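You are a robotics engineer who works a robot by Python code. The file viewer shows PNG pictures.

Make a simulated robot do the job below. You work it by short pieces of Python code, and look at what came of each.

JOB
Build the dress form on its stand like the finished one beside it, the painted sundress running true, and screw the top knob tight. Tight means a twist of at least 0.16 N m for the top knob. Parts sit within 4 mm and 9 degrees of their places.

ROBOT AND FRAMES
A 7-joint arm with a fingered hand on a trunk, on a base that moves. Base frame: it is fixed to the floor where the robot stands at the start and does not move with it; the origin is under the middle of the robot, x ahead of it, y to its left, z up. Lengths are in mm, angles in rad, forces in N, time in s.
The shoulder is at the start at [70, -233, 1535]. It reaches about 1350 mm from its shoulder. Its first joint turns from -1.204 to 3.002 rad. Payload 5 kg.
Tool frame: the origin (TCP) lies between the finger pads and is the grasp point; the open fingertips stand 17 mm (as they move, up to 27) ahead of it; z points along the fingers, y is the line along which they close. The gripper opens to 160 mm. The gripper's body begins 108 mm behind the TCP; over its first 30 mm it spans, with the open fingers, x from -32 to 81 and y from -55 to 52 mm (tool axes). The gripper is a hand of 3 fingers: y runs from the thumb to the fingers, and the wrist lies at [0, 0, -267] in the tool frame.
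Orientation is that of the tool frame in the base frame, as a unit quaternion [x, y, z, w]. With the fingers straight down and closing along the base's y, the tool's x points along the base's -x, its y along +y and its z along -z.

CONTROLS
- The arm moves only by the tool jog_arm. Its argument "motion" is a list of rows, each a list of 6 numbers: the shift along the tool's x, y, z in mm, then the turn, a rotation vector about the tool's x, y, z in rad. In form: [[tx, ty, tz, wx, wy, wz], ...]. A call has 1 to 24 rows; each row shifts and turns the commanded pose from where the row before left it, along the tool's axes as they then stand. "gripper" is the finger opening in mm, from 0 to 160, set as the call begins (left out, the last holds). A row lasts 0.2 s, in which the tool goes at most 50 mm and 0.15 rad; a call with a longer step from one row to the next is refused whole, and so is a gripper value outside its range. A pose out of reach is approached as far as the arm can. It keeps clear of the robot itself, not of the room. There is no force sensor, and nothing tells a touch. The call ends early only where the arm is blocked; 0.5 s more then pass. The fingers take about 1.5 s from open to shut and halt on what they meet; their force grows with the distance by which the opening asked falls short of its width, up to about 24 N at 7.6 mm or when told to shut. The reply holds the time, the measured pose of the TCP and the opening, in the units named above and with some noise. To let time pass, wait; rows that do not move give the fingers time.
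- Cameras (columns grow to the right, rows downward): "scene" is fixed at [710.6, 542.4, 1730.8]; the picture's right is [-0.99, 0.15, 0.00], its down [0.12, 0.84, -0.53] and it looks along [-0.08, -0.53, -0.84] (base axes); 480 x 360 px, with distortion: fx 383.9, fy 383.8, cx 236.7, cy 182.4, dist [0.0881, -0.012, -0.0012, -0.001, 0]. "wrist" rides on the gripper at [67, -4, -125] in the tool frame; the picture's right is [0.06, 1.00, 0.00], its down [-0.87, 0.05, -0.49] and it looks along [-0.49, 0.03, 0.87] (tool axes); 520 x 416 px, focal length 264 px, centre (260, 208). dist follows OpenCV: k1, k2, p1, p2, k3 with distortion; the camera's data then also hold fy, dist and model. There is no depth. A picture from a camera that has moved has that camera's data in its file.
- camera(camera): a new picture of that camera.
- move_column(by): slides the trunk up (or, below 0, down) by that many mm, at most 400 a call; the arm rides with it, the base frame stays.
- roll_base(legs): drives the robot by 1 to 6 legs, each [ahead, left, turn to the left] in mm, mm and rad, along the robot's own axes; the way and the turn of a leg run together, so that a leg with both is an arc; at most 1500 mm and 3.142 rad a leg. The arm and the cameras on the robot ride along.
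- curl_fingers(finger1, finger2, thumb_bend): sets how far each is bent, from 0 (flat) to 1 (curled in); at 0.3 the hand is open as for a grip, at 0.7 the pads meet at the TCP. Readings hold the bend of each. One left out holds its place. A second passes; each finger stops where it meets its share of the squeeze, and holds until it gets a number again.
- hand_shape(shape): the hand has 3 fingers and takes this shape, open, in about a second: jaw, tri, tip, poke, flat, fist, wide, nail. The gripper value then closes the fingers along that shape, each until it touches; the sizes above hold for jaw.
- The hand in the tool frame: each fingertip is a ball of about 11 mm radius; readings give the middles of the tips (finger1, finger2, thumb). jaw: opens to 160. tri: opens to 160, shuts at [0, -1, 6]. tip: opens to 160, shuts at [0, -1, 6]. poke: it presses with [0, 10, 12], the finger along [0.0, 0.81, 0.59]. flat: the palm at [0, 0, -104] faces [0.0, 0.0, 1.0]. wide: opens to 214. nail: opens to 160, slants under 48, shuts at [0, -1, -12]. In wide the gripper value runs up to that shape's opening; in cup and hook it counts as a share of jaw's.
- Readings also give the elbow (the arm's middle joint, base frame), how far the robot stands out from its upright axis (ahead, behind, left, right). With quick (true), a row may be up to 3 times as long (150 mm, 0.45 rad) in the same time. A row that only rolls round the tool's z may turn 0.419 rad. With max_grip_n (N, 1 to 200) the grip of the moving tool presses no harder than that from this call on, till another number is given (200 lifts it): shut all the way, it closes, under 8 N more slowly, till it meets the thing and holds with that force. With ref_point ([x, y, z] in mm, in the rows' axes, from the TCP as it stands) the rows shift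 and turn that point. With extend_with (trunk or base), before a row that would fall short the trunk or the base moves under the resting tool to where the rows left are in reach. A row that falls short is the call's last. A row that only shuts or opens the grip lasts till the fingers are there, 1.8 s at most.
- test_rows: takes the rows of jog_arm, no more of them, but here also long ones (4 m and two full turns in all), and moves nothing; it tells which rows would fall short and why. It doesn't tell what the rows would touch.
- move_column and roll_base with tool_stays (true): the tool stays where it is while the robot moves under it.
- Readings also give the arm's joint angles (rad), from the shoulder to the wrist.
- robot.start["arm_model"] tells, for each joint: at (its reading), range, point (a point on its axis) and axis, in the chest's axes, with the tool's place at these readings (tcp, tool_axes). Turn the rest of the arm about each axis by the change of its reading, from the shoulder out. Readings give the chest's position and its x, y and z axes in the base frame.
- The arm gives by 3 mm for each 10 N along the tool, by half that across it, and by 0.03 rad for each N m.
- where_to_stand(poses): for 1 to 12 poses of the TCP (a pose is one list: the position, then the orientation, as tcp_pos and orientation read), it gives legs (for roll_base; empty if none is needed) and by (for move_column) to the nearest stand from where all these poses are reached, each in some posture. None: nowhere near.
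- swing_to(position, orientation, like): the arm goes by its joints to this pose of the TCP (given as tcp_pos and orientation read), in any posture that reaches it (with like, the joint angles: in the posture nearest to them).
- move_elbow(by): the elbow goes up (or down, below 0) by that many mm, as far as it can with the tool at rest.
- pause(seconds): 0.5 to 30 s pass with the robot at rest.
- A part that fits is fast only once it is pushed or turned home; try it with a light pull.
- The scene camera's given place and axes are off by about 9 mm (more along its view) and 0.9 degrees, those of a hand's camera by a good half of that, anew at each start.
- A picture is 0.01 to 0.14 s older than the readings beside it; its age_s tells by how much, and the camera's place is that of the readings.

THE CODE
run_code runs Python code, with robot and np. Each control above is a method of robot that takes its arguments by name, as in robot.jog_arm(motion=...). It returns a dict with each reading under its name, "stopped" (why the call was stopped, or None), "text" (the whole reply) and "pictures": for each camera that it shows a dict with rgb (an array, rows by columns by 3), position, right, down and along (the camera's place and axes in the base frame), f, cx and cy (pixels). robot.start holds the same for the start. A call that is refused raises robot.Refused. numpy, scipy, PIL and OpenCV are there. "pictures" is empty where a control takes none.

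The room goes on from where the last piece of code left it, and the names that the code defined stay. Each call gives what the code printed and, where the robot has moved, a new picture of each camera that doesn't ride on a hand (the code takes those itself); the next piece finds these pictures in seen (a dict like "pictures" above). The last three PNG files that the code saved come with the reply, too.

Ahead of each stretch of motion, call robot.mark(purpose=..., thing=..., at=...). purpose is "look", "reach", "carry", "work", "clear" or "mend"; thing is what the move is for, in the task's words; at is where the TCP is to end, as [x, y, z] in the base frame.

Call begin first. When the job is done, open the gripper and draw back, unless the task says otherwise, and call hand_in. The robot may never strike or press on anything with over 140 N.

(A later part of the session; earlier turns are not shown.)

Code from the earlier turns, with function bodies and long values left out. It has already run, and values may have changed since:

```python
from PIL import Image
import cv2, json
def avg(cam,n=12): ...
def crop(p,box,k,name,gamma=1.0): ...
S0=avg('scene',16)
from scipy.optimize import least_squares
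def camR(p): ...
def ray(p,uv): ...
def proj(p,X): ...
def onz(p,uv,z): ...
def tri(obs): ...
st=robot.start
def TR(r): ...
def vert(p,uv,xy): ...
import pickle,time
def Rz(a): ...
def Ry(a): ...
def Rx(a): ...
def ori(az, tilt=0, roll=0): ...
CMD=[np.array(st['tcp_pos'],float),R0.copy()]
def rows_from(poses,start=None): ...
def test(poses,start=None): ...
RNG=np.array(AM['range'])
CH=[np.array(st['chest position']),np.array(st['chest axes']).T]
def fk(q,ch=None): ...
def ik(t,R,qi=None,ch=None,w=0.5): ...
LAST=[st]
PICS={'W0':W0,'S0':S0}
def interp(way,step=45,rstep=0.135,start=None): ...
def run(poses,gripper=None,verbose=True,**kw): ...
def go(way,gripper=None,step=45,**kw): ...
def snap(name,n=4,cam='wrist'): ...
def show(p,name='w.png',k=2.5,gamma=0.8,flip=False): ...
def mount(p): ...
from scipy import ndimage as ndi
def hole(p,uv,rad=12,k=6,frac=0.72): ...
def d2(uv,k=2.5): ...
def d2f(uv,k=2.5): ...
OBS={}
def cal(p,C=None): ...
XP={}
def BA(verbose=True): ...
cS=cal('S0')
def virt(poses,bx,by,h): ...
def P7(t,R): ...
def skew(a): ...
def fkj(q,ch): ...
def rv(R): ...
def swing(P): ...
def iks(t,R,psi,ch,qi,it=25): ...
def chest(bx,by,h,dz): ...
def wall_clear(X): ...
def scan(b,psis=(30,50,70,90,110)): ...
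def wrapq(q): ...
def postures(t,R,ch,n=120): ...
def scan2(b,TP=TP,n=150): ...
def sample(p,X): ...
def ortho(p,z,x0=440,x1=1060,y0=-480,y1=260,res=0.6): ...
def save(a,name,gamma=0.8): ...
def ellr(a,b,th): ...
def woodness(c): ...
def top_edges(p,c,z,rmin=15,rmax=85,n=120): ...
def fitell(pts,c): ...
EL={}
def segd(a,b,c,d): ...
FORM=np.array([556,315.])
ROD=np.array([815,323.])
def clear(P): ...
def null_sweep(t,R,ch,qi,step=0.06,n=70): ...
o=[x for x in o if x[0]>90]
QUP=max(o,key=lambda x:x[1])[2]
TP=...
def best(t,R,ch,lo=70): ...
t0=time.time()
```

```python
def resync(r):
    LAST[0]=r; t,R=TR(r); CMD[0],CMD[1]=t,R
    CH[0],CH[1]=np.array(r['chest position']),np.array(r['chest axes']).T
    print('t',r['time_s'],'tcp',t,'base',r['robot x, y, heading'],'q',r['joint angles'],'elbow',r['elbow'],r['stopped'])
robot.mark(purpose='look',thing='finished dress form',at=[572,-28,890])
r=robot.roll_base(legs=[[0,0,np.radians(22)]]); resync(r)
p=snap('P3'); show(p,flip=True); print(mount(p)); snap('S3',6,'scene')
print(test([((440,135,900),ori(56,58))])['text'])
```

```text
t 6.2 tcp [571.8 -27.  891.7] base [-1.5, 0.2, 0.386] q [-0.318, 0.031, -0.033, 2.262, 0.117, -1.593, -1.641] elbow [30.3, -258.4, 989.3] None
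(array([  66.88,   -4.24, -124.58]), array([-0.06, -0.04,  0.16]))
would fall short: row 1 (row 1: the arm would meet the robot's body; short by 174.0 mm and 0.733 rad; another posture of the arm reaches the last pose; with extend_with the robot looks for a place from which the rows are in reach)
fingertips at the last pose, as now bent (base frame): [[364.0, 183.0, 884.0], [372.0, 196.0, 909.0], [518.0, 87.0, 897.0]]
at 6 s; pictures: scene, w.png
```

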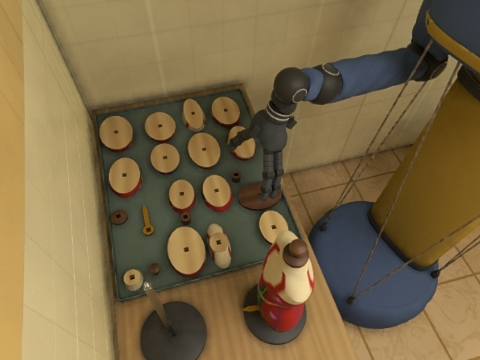

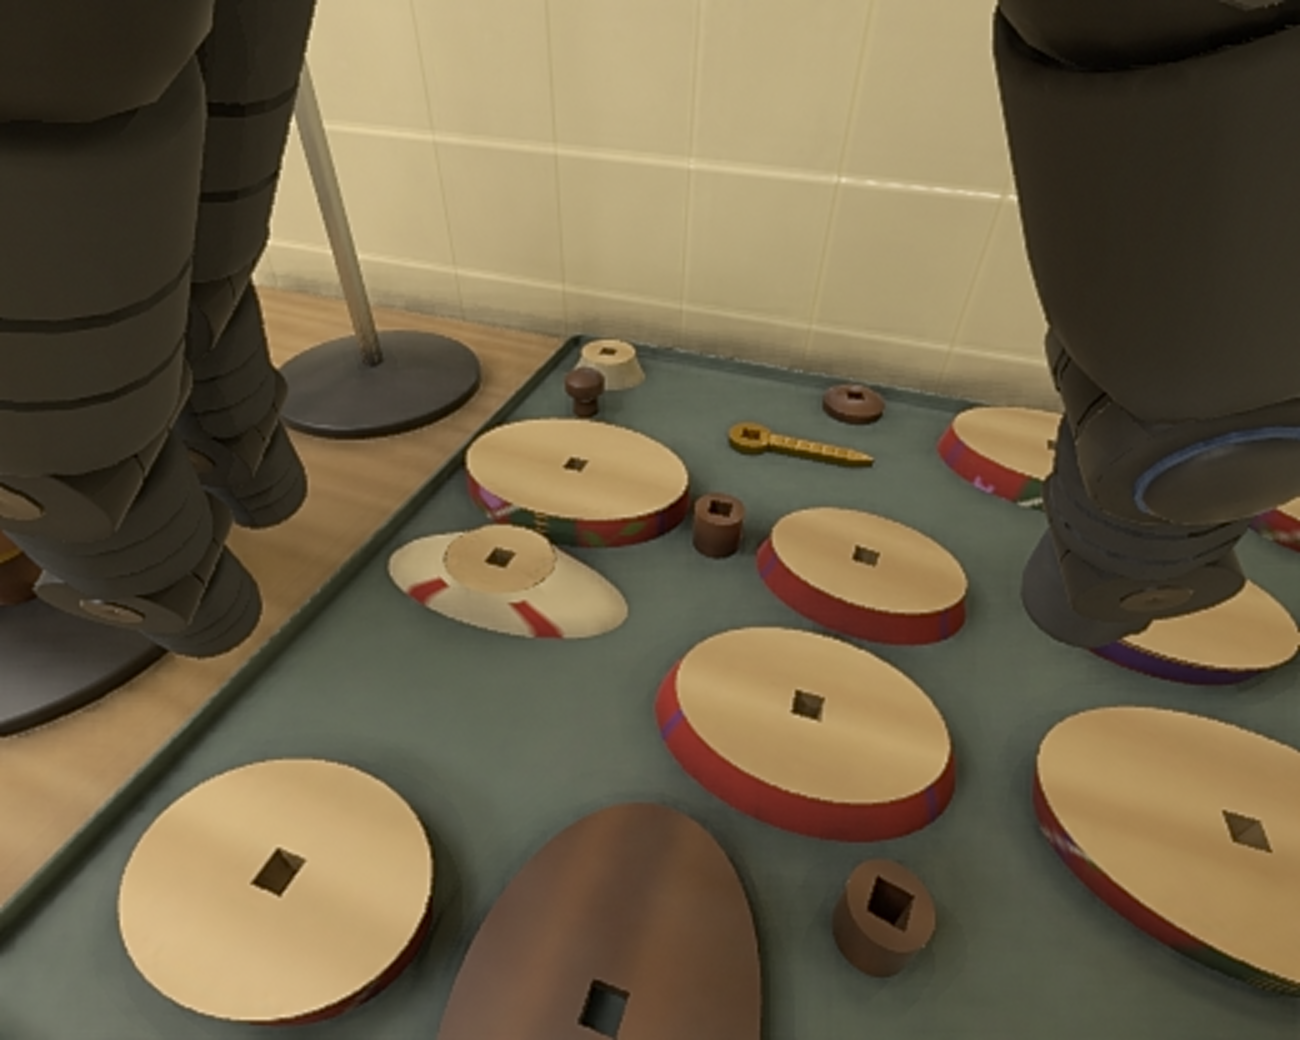

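```python
def t1(poses): return test(poses)['text'].split('\n')[0][:110]
for az,tilt,d,z in [(50,55,210,860),(45,55,200,860),(60,55,210,860),(70,55,210,850),(70,62,230,850),(80,60,220,850),(90,55,220,830),(90,65,220,830)]:
    for daz in (0,-12):
        t=np.r_[FORM-d*np.array([np.cos(np.radians(az)),np.sin(np.radians(az))]),z]
        print(az,daz,tilt,t,t1([(t,ori(az+daz,tilt))]))
```

```text
50 0 55 [421.01 154.13 860.  ] would fall short: row 1 (row 1: the arm would meet the robot's body; short by 198.0 mm and 0.646 rad; another 
50 -12 55 [421.01 154.13 860.  ] every row is in reach
45 0 55 [414.58 173.58 860.  ] every row is in reach
45 -12 55 [414.58 173.58 860.  ] every row is in reach
60 0 55 [451.   133.13 860.  ] would fall short: row 1 (row 1: the arm would meet the robot's body; short by 169.0 mm and 0.75 rad; another p
60 -12 55 [451.   133.13 860.  ] would fall short: row 1 (row 1: the arm would meet the robot's body; short by 169.0 mm and 0.628 rad; another 
70 0 55 [484.18 117.66 850.  ] would fall short: row 1 (row 1: the arm would meet the robot's body; short by 148.0 mm and 0.873 rad; another 
70 -12 55 [484.18 117.66 850.  ] would fall short: row 1 (row 1: the arm would meet the robot's body; short by 145.0 mm and 0.716 rad; another 
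70 0 62 [477.34  98.87 850.  ] would fall short: row 1 (row 1: the arm would meet the robot's body; short by 142.0 mm and 0.96 rad; another p
70 -12 62 [477.34  98.87 850.  ] would fall short: row 1 (row 1: the arm would meet the robot's body; short by 157.0 mm and 0.925 rad; another 
80 0 60 [517.8   98.34 850.  ] would fall short: row 1 (row 1: joint 5, 7 at its end (1 is at the shoulder); short by 119.0 mm and 1.012 rad;
80 -12 60 [517.8   98.34 850.  ] would fall short: row 1 (row 1: the arm would meet the robot's body; short by 124.0 mm and 0.908 rad; another 
90 0 55 [556.  95. 830.] would fall short: row 1 (row 1: the arm would meet the robot's body; short by 117.0 mm and 1.134 rad; another 
90 -12 55 [556.  95. 830.] would fall short: row 1 (row 1: joint 5, 7 at its end (1 is at the shoulder); short by 115.0 mm and 0.96 rad; 
90 0 65 [556.  95. 830.] would fall short: row 1 (row 1: the arm would meet the robot's body; short by 124.0 mm and 1.257 rad; another 
90 -12 65 [556.  95. 830.] would fall short: row 1 (row 1: the arm would meet the robot's body; short by 122.0 mm and 1.1 rad; another po
at 6 s; pictures: scene
```

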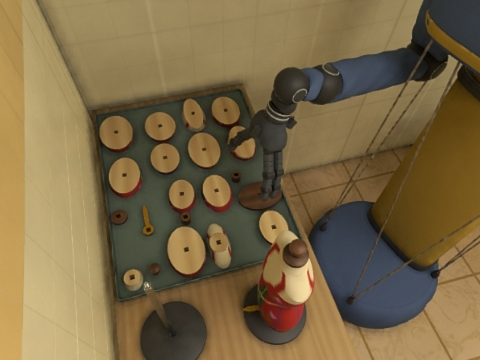

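```python
w=[((418,172,865),ori(44,60))]
print(t1(w))
robot.mark(purpose='look',thing='finished dress form',at=[418,172,865])
r=go(w)
p=snap('P4',6); show(p,flip=True); print(mount(p)); snap('S4',6,'scene')
crop(p['rgb'][::-1,::-1],(170,0,350,380),4,'a.png',0.75);
```

```text
every row is in reach
t 9.0 tcp [417.6 172.2 864.8] err [-0.4  0.2 -0.2] rot [ 0.1  -0.   -0.01] w 160.0 q [-0.62, 0.162, -0.457, 2.147, 0.159, -0.457, -1.723] elbow [-93.8, -372.7, 1062.3] None
(array([  68.35,   -4.27, -124.34]), array([-0.09, -0.17, -0.03]))
at 9 s; pictures: scene, w.png, a.png
```

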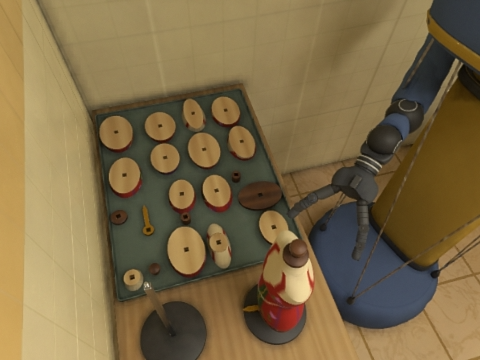

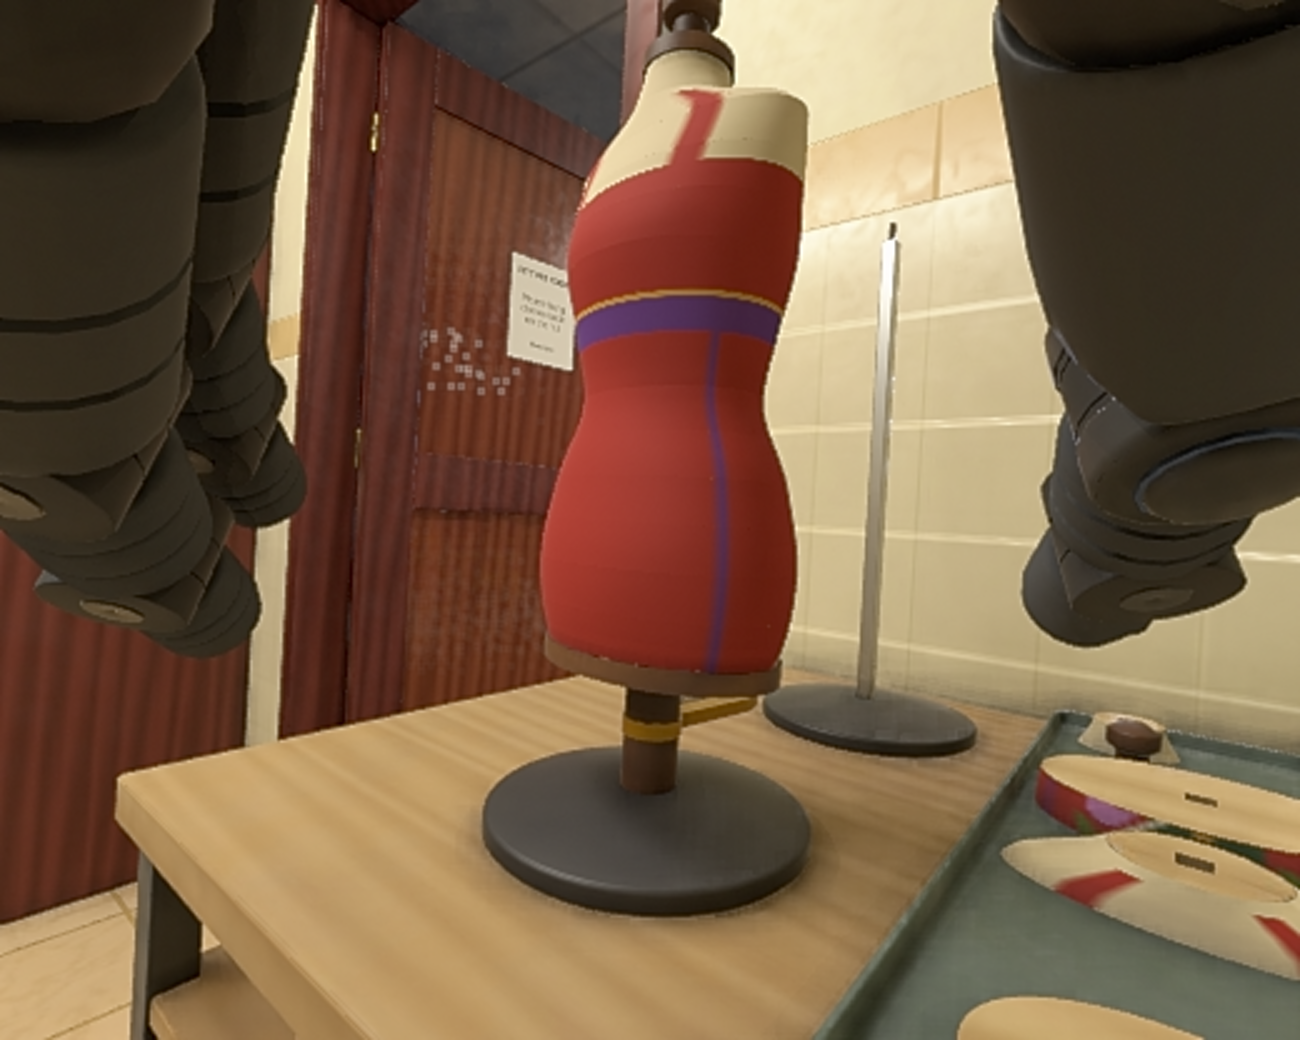

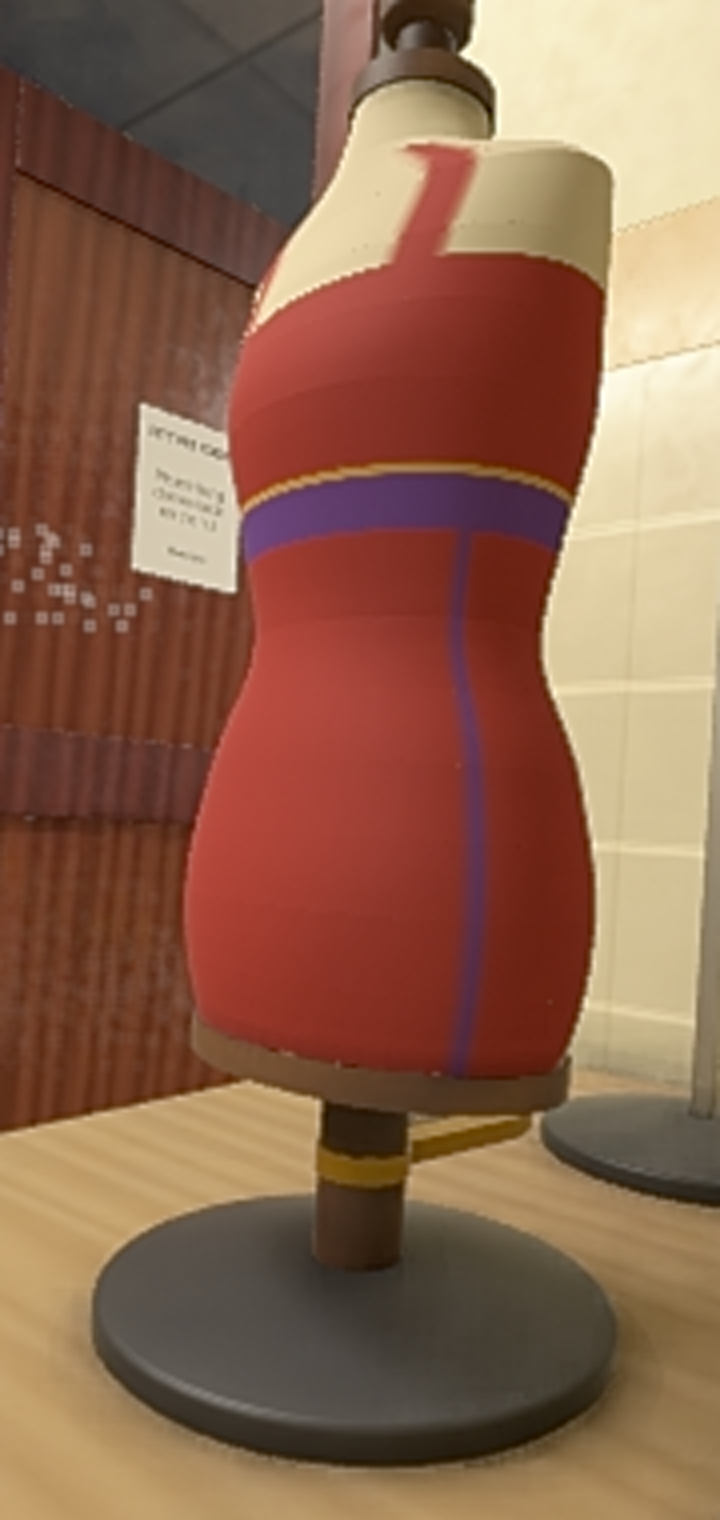

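```python
def addobs(v,d,f=d2f,rad=14):
    for k,uv in d.items():
        u0=f(uv); dark=k in('cap','sp1','sp2','ptr','plate')
        h=hole(PICS[v],u0,8 if dark else rad,frac=0.6 if dark else 0.75) if k not in('rodtip','rodbase','plate') else u0
        if h is None or np.linalg.norm(h-u0)>1.5: print('!',v,k,u0,h); h=u0
        OBS[(v,k)]=h
addobs('P3',dict(K=(279,871),J=(808,705),I=(866,555),L=(576,464),M=(501,557),N=(608,352),F=(1246,831),sp1=(891,902),sp2=(720,509),plate=(605,1008),ptr=(751,434),cap=(855,395)))
addobs('P4',dict(L=(1201,799),M=(1195,861)))
s=BA()
a=PICS['P4']['rgb'][::-1,::-1]
c1=crop(a,(340,80,372,112),16,None); c2=crop(a,(330,262,362,294),16,None); c3=crop(PICS['P3']['rgb'][::-1,::-1],(132,122,164,154),16,None)
c4=crop(S0,(132,270,164,302),16,None);c5=crop(S0,(156,316,188,348),16,None);c6=crop(PICS['P3']['rgb'][::-1,::-1],(220,135,252,167),16,None)
Image.fromarray(np.vstack([np.hstack([c1,c2,c3]),np.hstack([c4,c5,c6])])).save('a.png')
```

```text
! P3 sp1 [162.9  54.5] [165.35  53.6 ]
A [ 958.52 -333.61  744.26] [1.97 2.52 1.75]
B [ 815.64 -342.01  743.83] [1.86 2.3  1.69]
C [ 700.98 -383.92  743.84] [1.82 2.18 1.81]
D [ 587.92 -382.84  743.9 ] [1.93 2.18 2.15]
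E [ 806.97 -207.39  743.95] [1.85 2.26 1.68]
F [ 680.71 -222.91  743.82] [1.74 2.07 1.8 ]
G [ 554.65 -238.55  744.07] [1.78 1.93 2.06]
H [ 932.28 -158.43  744.23] [1.96 2.49 1.7 ]
I [765.67 -65.19 744.28] [1.87 2.24 1.73]
J [660.91 -61.95 744.02] [1.75 2.07 1.8 ]
K [514.27  83.71 744.14] [1.74 1.99 2.16]
L [766.75 114.72 744.39] [1.99 2.34 1.84]
M [676.62 107.5  744.06] [1.88 2.17 1.85]
N [912.37 170.04 744.6 ] [2.18 2.64 1.81]
cap [951.3  -21.43 736.32] [2.05 2.6  1.67]
plate [531.2  -33.84 734.15] [1.65 1.9  1.96]
ptr [868.69  33.33 732.27] [2.01 2.5  1.69]
sp1 [ 594.52 -106.9   749.94] [1.73 1.95 1.86]
sp2 [760.56  16.73 750.25] [1.9  2.27 1.77]
{'w': array([ 0.99,  4.25,  5.52, -5.69,  1.77, -6.42]), 's': array([ 0.11,  0.71, -5.79,  6.35, 20.  , -0.68])} [1.8  2.6  1.02 2.55 2.59 1.74 4.86 3.76 3.27 3.1  3.68 2.57] rms 0.3930026036461877
{'P1': array([-0.55, -0.14,  0.25,  0.42, -1.23,  0.5 ]), 'P2': array([ 0.14, -0.01, -0.14, -0.22,  0.27, -0.21]), 'P3': array([ 0.13, -0.13,  0.01,  0.25,  0.35, -0.41]), 'P4': array([-0.13,  0.17, -0.03, -0.27, -0.24, -0.36]), 'W0': array([ 0.36,  0.15, -0.04, -0.28,  0.75,  0.36])}
at 9 s; pictures: a.png
```

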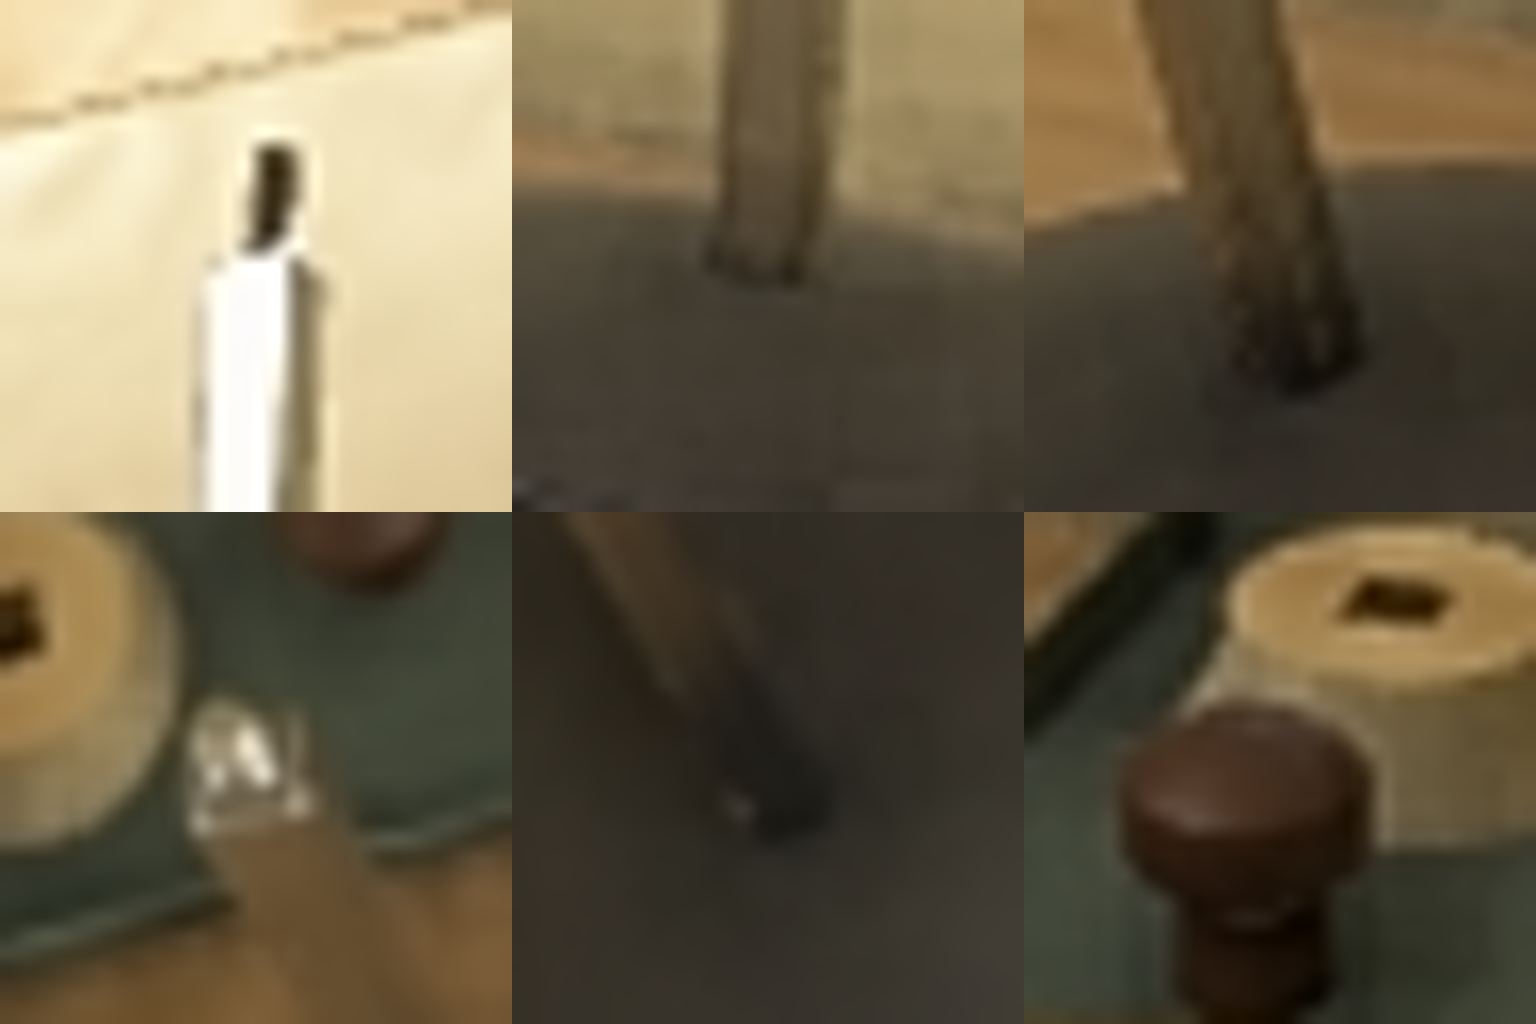

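```python
fl=lambda uv:np.array([519,415])-np.array(uv,float)
OBS[('P3','sp1')]=d2f((891,902))
OBS[('P4','rodsh')]=fl((355.9,96.5)); OBS[('S0','rodsh')]=np.array((147,285.6))
OBS[('P4','rodbase')]=fl((345,278.4)); OBS[('P3','rodbase')]=fl((148.6,144.1)); OBS[('S0','rodbase')]=np.array((156+(778-512)/16-.5,316+(800-512)/16-.5))
s=BA(False); print(XP['rodsh'],XP['rodbase'])
c4=cal('P4'); cS=cal('S0')
print('tip',vert(c4,fl((356.7,88.7)),XP['rodsh'][:2]))
# model knob top/cap centre and stand centre
def circ_fit(obs,x0):
    def f(x):
        r=[]
        for p,uvs in obs:
            X=onz(p,uvs,x[2]); r.append(np.hypot(*(X[:,:2]-x[:2]).T)-x[3])
        return np.concatenate(r)
    s=least_squares(f,x0); return s.x,s.fun
b=lambda u,v:np.array([100+(u+.5)/6-.5,195+(v+.5)/6-.5])
print(circ_fit([(cS,[b(863,680),b(905,580),b(900,800),b(1060,893),b(1200,820),b(1237,720)]),(c4,[d2f((484,815)),d2f((560,760)),d2f((740,762)),d2f((809,825)),d2f((650,893))])],[556,315,732,80]))
print(circ_fit([(cS,[b(245,870),b(300,720),b(455,638),b(600,710),b(638,830),b(570,985)]),(c4,[d2f((764,705)),d2f((976,728)),d2f((870,744))]),(cal('P3'),[d2f((480,368)),d2f((400,331)),d2f((330,340)),d2f((350,428)),d2f((450,408))])],[816,323,732,80]))
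```

```text
{'w': array([ 0.69,  3.7 ,  5.18, -5.89, -0.19, -6.96]), 's': array([ 2.03,  1.16, -4.65,  7.43, 18.62,  0.22])} [1.78 2.12 1.02 2.39 2.37 1.65 4.45 3.08 2.86 2.37 3.43 2.19] rms 0.41458517664831124
{'P1': array([-0.64, -0.11,  0.21,  0.35, -1.24,  0.43]), 'P2': array([ 0.14,  0.05, -0.15, -0.33,  0.37, -0.25]), 'P3': array([ 0.21, -0.23,  0.13,  0.82,  0.42, -0.52]), 'P4': array([-0.15,  0.17, -0.04, -0.71, -0.48, -0.16]), 'W0': array([ 0.34,  0.15, -0.1 , -0.22,  0.79,  0.37])}
[ 814.04  323.73 1100.37] [816.37 324.61 740.42]
tip [ 814.12  323.59 1115.06]
(array([558.09, 304.16, 728.95,  78.51]), array([ 0.14, -3.48, -0.43,  1.41,  0.53,  1.54,  1.54, -6.47,  5.98, -0.75, -0.  ]))
(array([816.45, 324.58, 728.84,  80.51]), array([-3.18, -2.04,  0.2 , -0.04,  0.21, -2.87, -1.12, -0.02,  5.02,  0.12,  1.74,  3.95, -4.46,  2.5 ]))
at 9 s; pictures: none, as the robot has not moved
```

```python
ORDER=list('DFAHJIKEBLGCMN')
TOP=dict(plate=(66,47),D=(64.9,47.3),F=(71.4,50.7),A=(73.1,52.3),H=(66.4,46.4),J=(57.8,40.9),I=(51.5,37.2),K=(53.6,40),E=(58.3,44.7),B=(62.3,49.9),L=(70.9,50.2),G=(68.5,40.3),C=(69,31.6),M=(28,25),N=(22,22))
YAW=dict(A=10.1,B=9.6,C=7.5,D=7.8,E=6.9,F=7.0,G=6.8,H=1.4,I=-0.4,J=7.0,K=6.5,L=7.3,M=7,N=7,plate=93)
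BOT={k:TOP[ORDER[i-1]] if i else (60,43) for i,k in enumerate(ORDER)}
def ell3(c,ab,yaw,z,n=90):
    th=np.linspace(0,2*np.pi,n); P=np.c_[ab[1]*np.cos(th),ab[0]*np.sin(th),0*th]@Rz(yaw).T
    return P+[c[0],c[1],z]
def overlay(p,curves,box,k,name,flip=False,gamma=0.8):
    a=p['rgb']; H,W=a.shape[:2]
    if flip: a=a[::-1,::-1]
    box=box or (0,0,W,H)
    im=crop(a,box,k,None,gamma).copy()
    for X,col in curves:
        X=np.atleast_2d(X); ok=((X-p['position'])@p['along'])>10
        uv=proj(p,X)[ok]
        if flip: uv=np.array([W-1,H-1])-uv
        uv=(uv-box[:2]+.5)*k-.5; uv=np.clip(uv,-1e4,1e4)
        if len(uv)==1: cv2.drawMarker(im,tuple(int(round(x)) for x in uv[0]),col,cv2.MARKER_CROSS,12,1)
        elif len(uv): cv2.polylines(im,[np.round(uv*16).astype(np.int32)],False,col,1,cv2.LINE_AA,4)
    if name: Image.fromarray(im).save(name)
    return im
G_=(0,255,0);C_=(0,255,255);Y_=(255,255,0)
cv=[]
for k in ORDER: cv+=[(ell3(XP[k],TOP[k],YAW[k],744.1),G_),(ell3(XP[k],BOT[k],YAW[k],724.1),C_)]
cv+=[(ell3(XP['plate'],TOP['plate'],YAW['plate'],734.1),G_),(ell3(XP['plate'],TOP['plate'],YAW['plate'],724.1),C_)]
overlay(cal('P2'),cv,(0,100,520,416),3,'a.png',True); overlay(cal('P3'),cv,(0,100,520,416),3,'b.png',True)
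print(tri([(c4,d2f((648,785))),(cS,(275,313))]), tri([(c4,d2f((689,55))),(cS,(230+592/9,215+365/9))]))
FC=np.array([560,308.])
cv=[(ell3(FC,TOP[k],7,830+20*i),G_) for i,k in enumerate(ORDER)]+[(ell3(FC,TOP['plate'],7,z),C_) for z in (800,810)]
overlay(c4,cv,(170,0,350,380),4,'c.png',True);
```

```text
(array([560.99, 312.62, 734.68]), [2.958176833748148, 2.9581768337481735]) (array([ 559.52,  310.94, 1105.86]), [1.3426806126858768, 1.3426806126858366])
at 9 s; pictures: a.png, b.png, c.png
```

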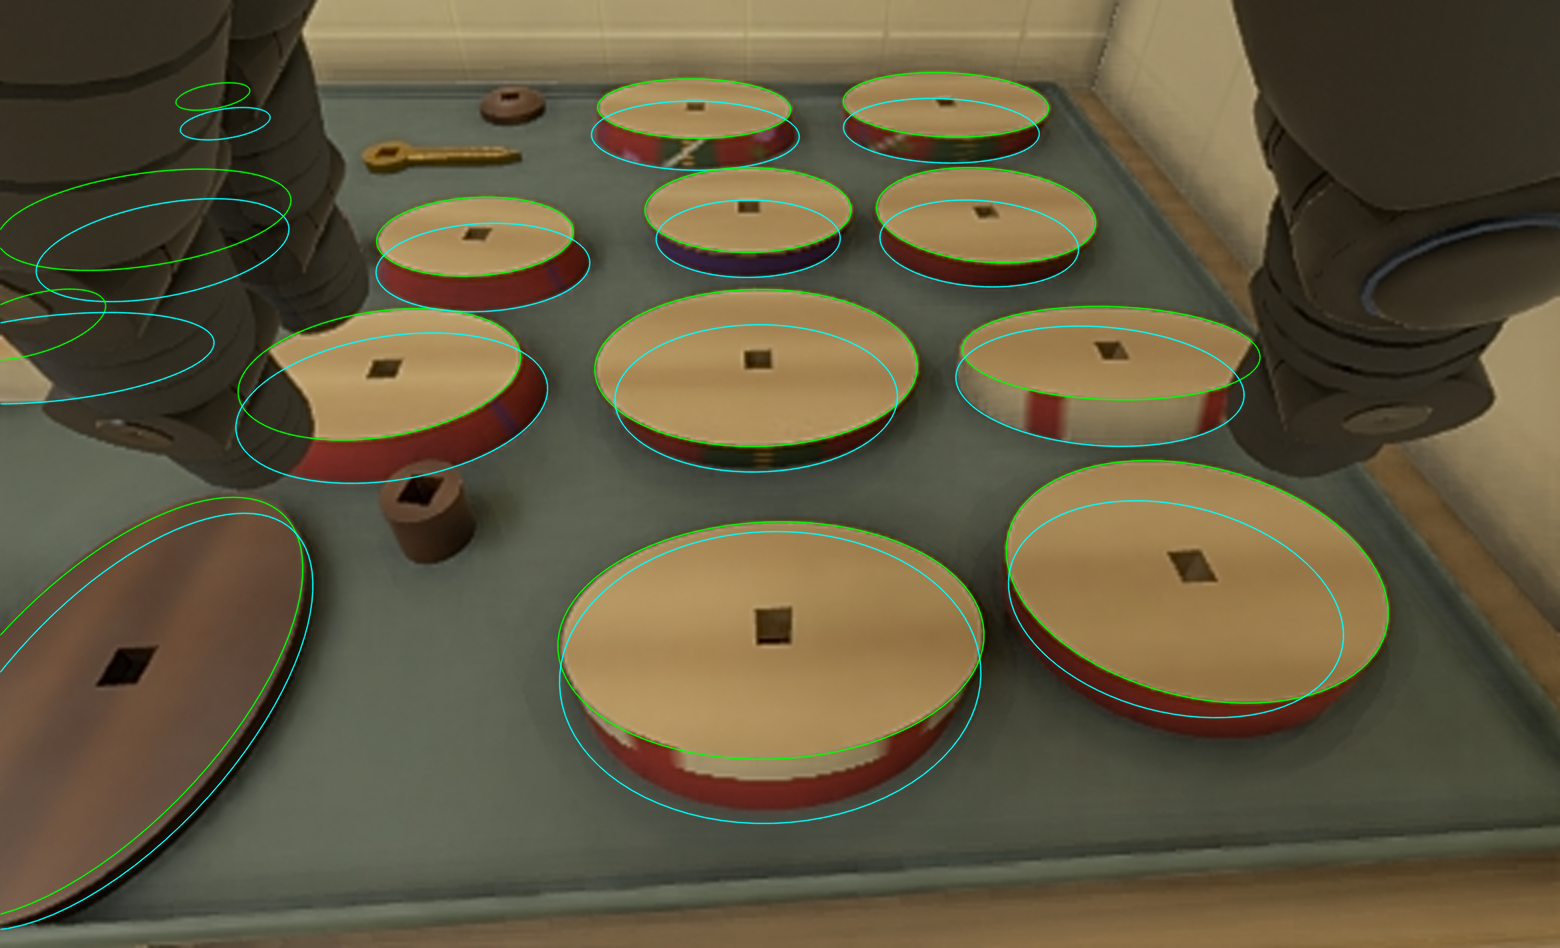

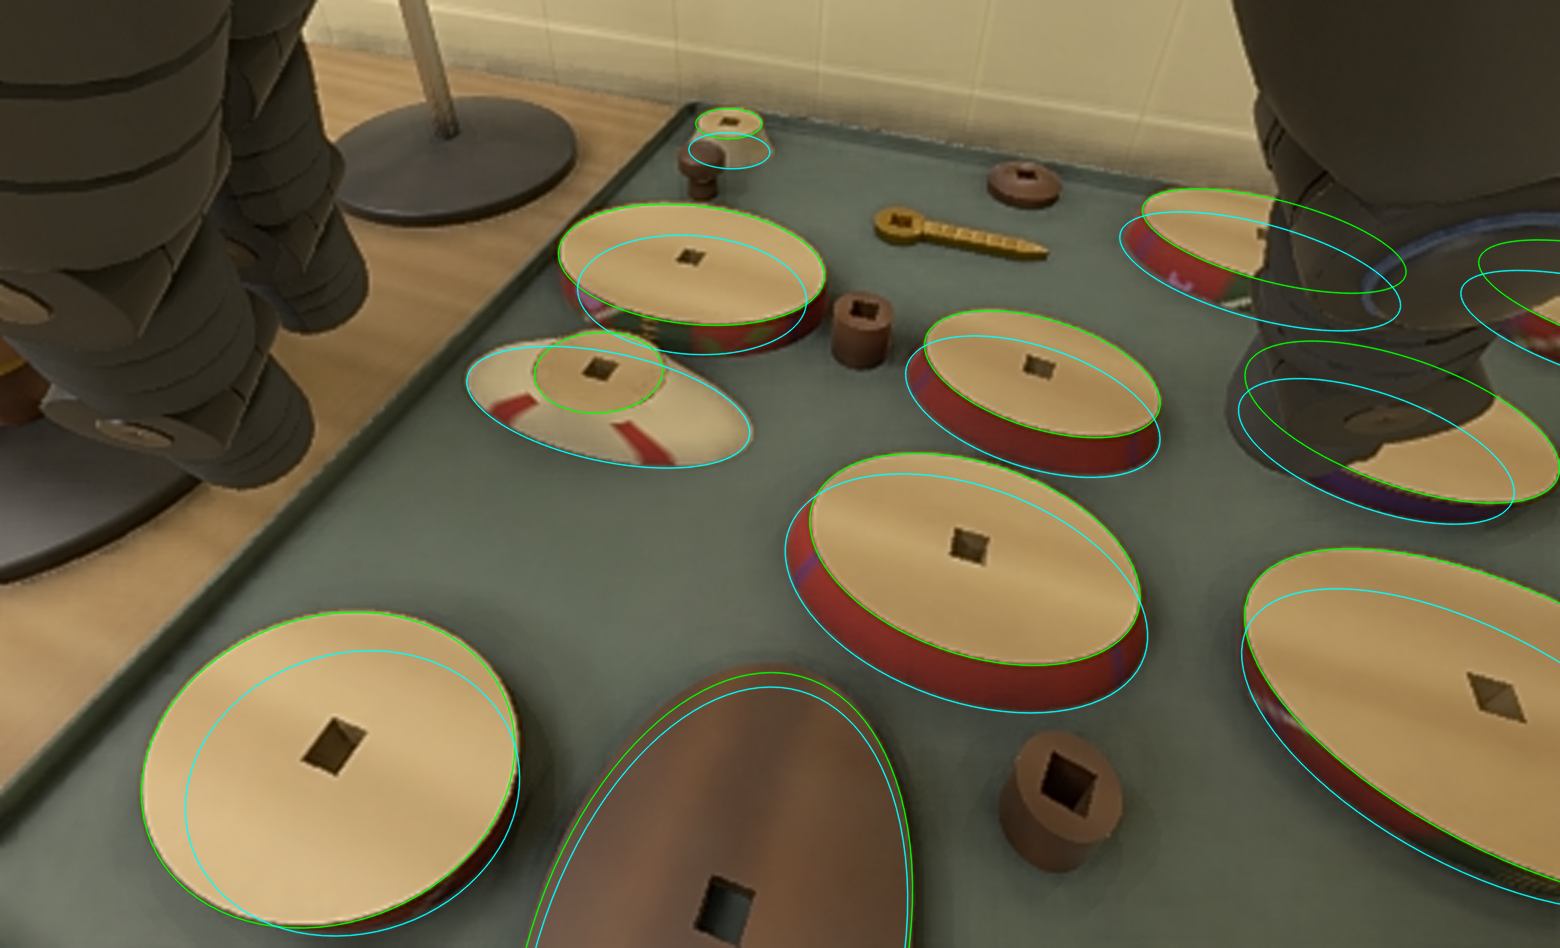

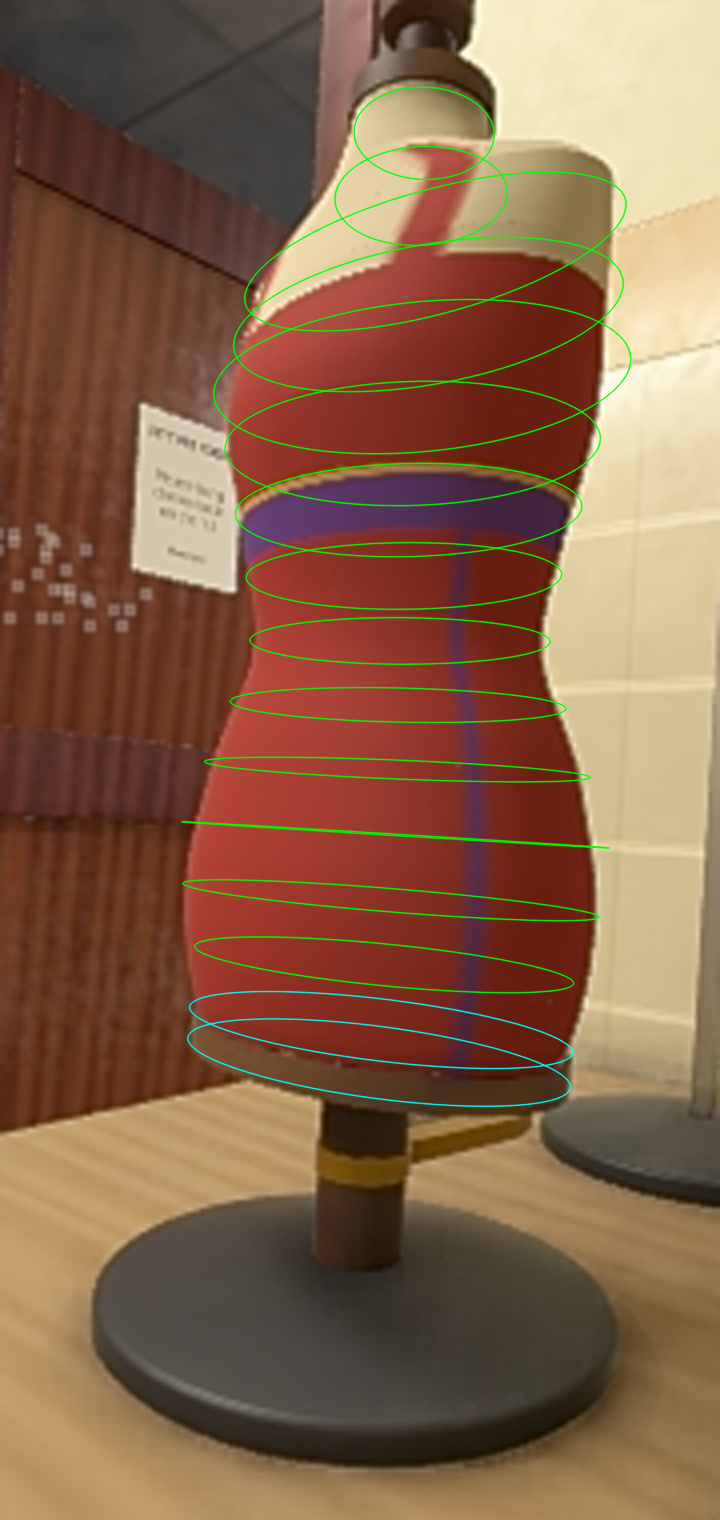

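```python
ORDER=list('FALHJIKEBDGCMN')
TOP['plate']=(68,47); TOP['N']=(22,22); TOP['M']=(28,27)
BOT={k:TOP[ORDER[i-1]] if i else (65,46) for i,k in enumerate(ORDER)}
TURN={k:0 for k in ORDER}; TURN.update(F=180,A=180,L=180,H=180)
def unwrap(p,c,bot,top,yaw,z0,z1,n=900,m=50,mincos=0.12):
    th=np.radians(np.linspace(-180,180,n))[None,:]; s=np.linspace(1,0,m)[:,None]
    a=bot[0]+(top[0]-bot[0])*s; b=bot[1]+(top[1]-bot[1])*s
    P=np.stack([b*np.cos(th),a*np.sin(th),z0+(z1-z0)*s+0*th],-1)@Rz(yaw).T+[c[0],c[1],0]
    N=np.cross(np.gradient(P,axis=1),-np.gradient(P,axis=0)); N/=np.linalg.norm(N,axis=-1,keepdims=True)
    V=p['position']-P; d=np.linalg.norm(V,axis=-1); cs=(N*V).sum(-1)/d
    C=sample(p,P); w=np.where((cs>mincos)&(C.sum(-1)>0),cs*p['f']/d,0)
    if 'dist' not in p:
        uv=proj(p,P.reshape(-1,3)); w=w*(ndi.map_coordinates(HM,[uv[:,1],uv[:,0]],order=0,cval=1).reshape(w.shape)==0)
    return C,w
HM=np.zeros((416,520),np.uint8)
for poly in ([(0,520),(50,470),(80,425),(150,410),(200,385),(270,400),(285,450),(262,560),(258,700),(312,1040),(0,1040)],[(1300,500),(1265,440),(1160,405),(1100,378),(1035,410),(1045,505),(988,530),(1010,650),(1035,780),(980,1040),(1300,1040)]):
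    cv2.fillPoly(HM,[np.round(np.array(poly)/2.5).astype(np.int32)],1)
def mosaic(views,*a,**k):
    Cs,ws=zip(*[unwrap(cal(v),*a,**k) for v in views]); Cs=np.array(Cs); ws=np.array(ws)**4
    return (Cs*ws[...,None]).sum(0)/(ws.sum(0)[...,None]+1e-12)
def stack_parts(views): return np.vstack([mosaic(views,XP[k],BOT[k],TOP[k],YAW[k]+TURN[k],724.1,744.1) for k in ORDER[::-1]])
FC=np.array([560.3,311.])
def stack_model(views,z0=808.5,yaw=7): return np.vstack([mosaic(views,FC,BOT[k],TOP[k],yaw,z0+20*i,z0+20*i+20) for i,k in list(enumerate(ORDER))[::-1]])
save(stack_parts(['S0','P1','P2','P3','P4','W0']),'a.png',0.6); save(stack_model(['S0','P4']),'b.png',0.6)
cv=[(ell3(FC,TOP[k],7,828.5+20*i),G_) for i,k in enumerate(ORDER)]+[(ell3(FC,TOP['plate'],7,z),C_) for z in (798.5,808.5)]
overlay(cal('P4'),cv,(170,0,350,380),4,'c.png',True);
```

```text
at 9 s; pictures: a.png, b.png, c.png
```

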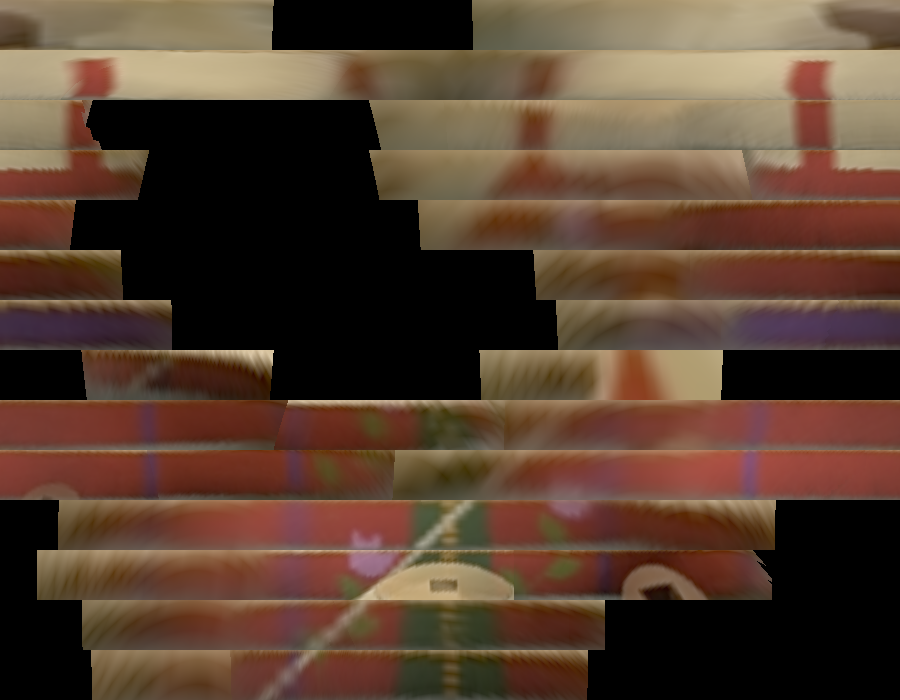

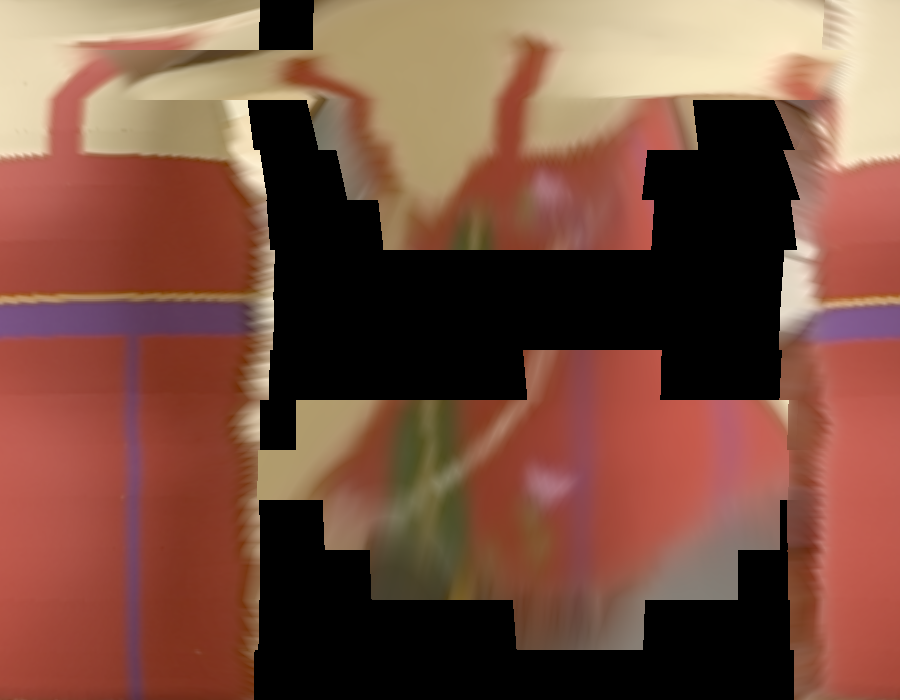

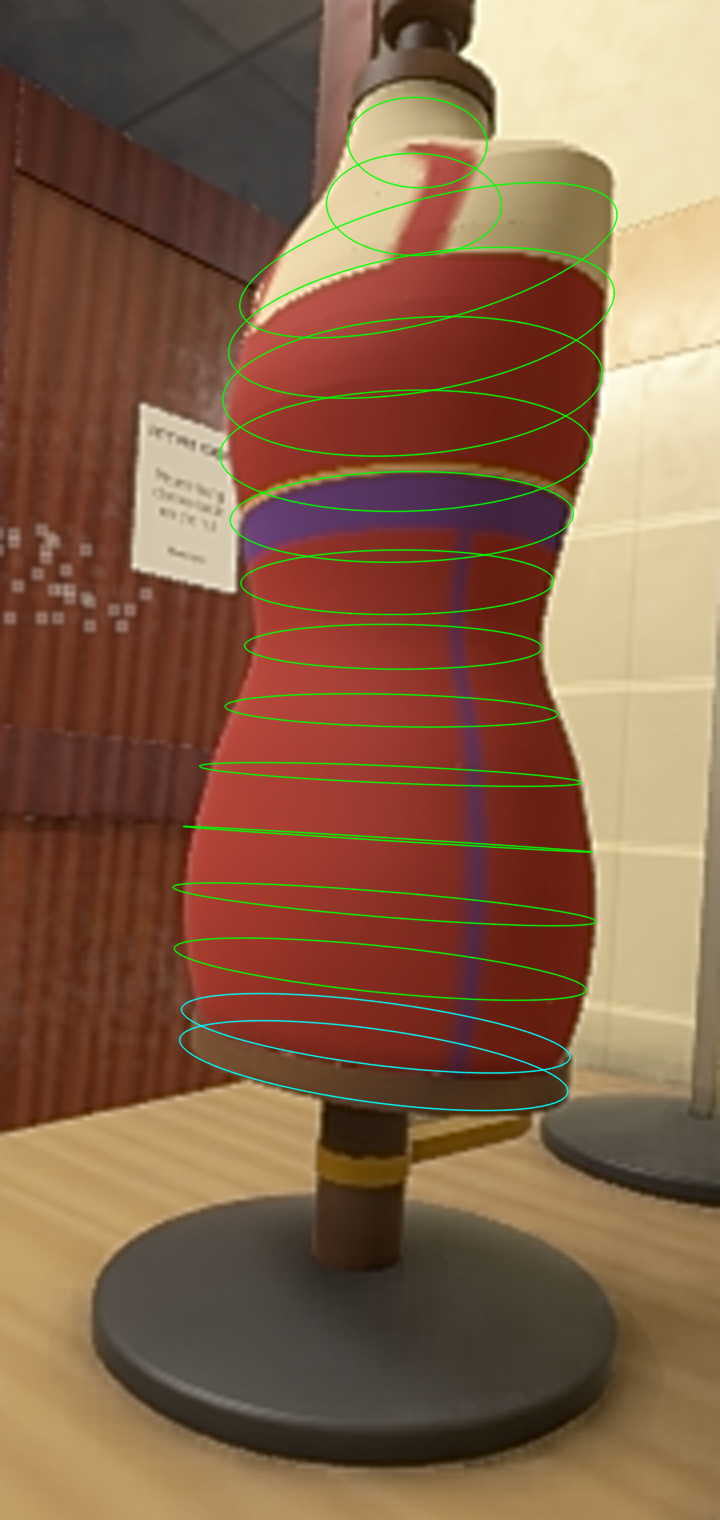

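```python
TURN['K']=180
def toolplane(v,name,xr=(-130,130),zr=(-400,40),res=0.5,y=0):
    p=cal(v); t,R=TR(PICS[v]['read']) if 'read' in PICS[v] else TR(st)
    xs=np.arange(*xr,res); zs=np.arange(*zr,res); X,Z=np.meshgrid(xs,zs)
    a=sample(p,np.stack([X,0*X+y,Z],-1)@R.T+t); a=(255*(a/255)**0.6).astype(np.uint8).copy()
    for x in range(-100,101,50): cv2.line(a,(int((x-xr[0])/res),0),(int((x-xr[0])/res),a.shape[0]),(0,255,0),1)
    for z in range(-400,1,50): cv2.line(a,(0,int((z-zr[0])/res)),(a.shape[1],int((z-zr[0])/res)),(0,255,0),1)
    return a
Image.fromarray(np.hstack([toolplane(v,'') for v in ('S0','S1','S2')])).save('a.png')
crop(PICS['S4'],(280,80,440,270),6,'b.png',0.6);crop(PICS['S3'],(215,50,345,210),7,'c.png',0.6);
```

```text
at 9 s; pictures: a.png, b.png, c.png
```

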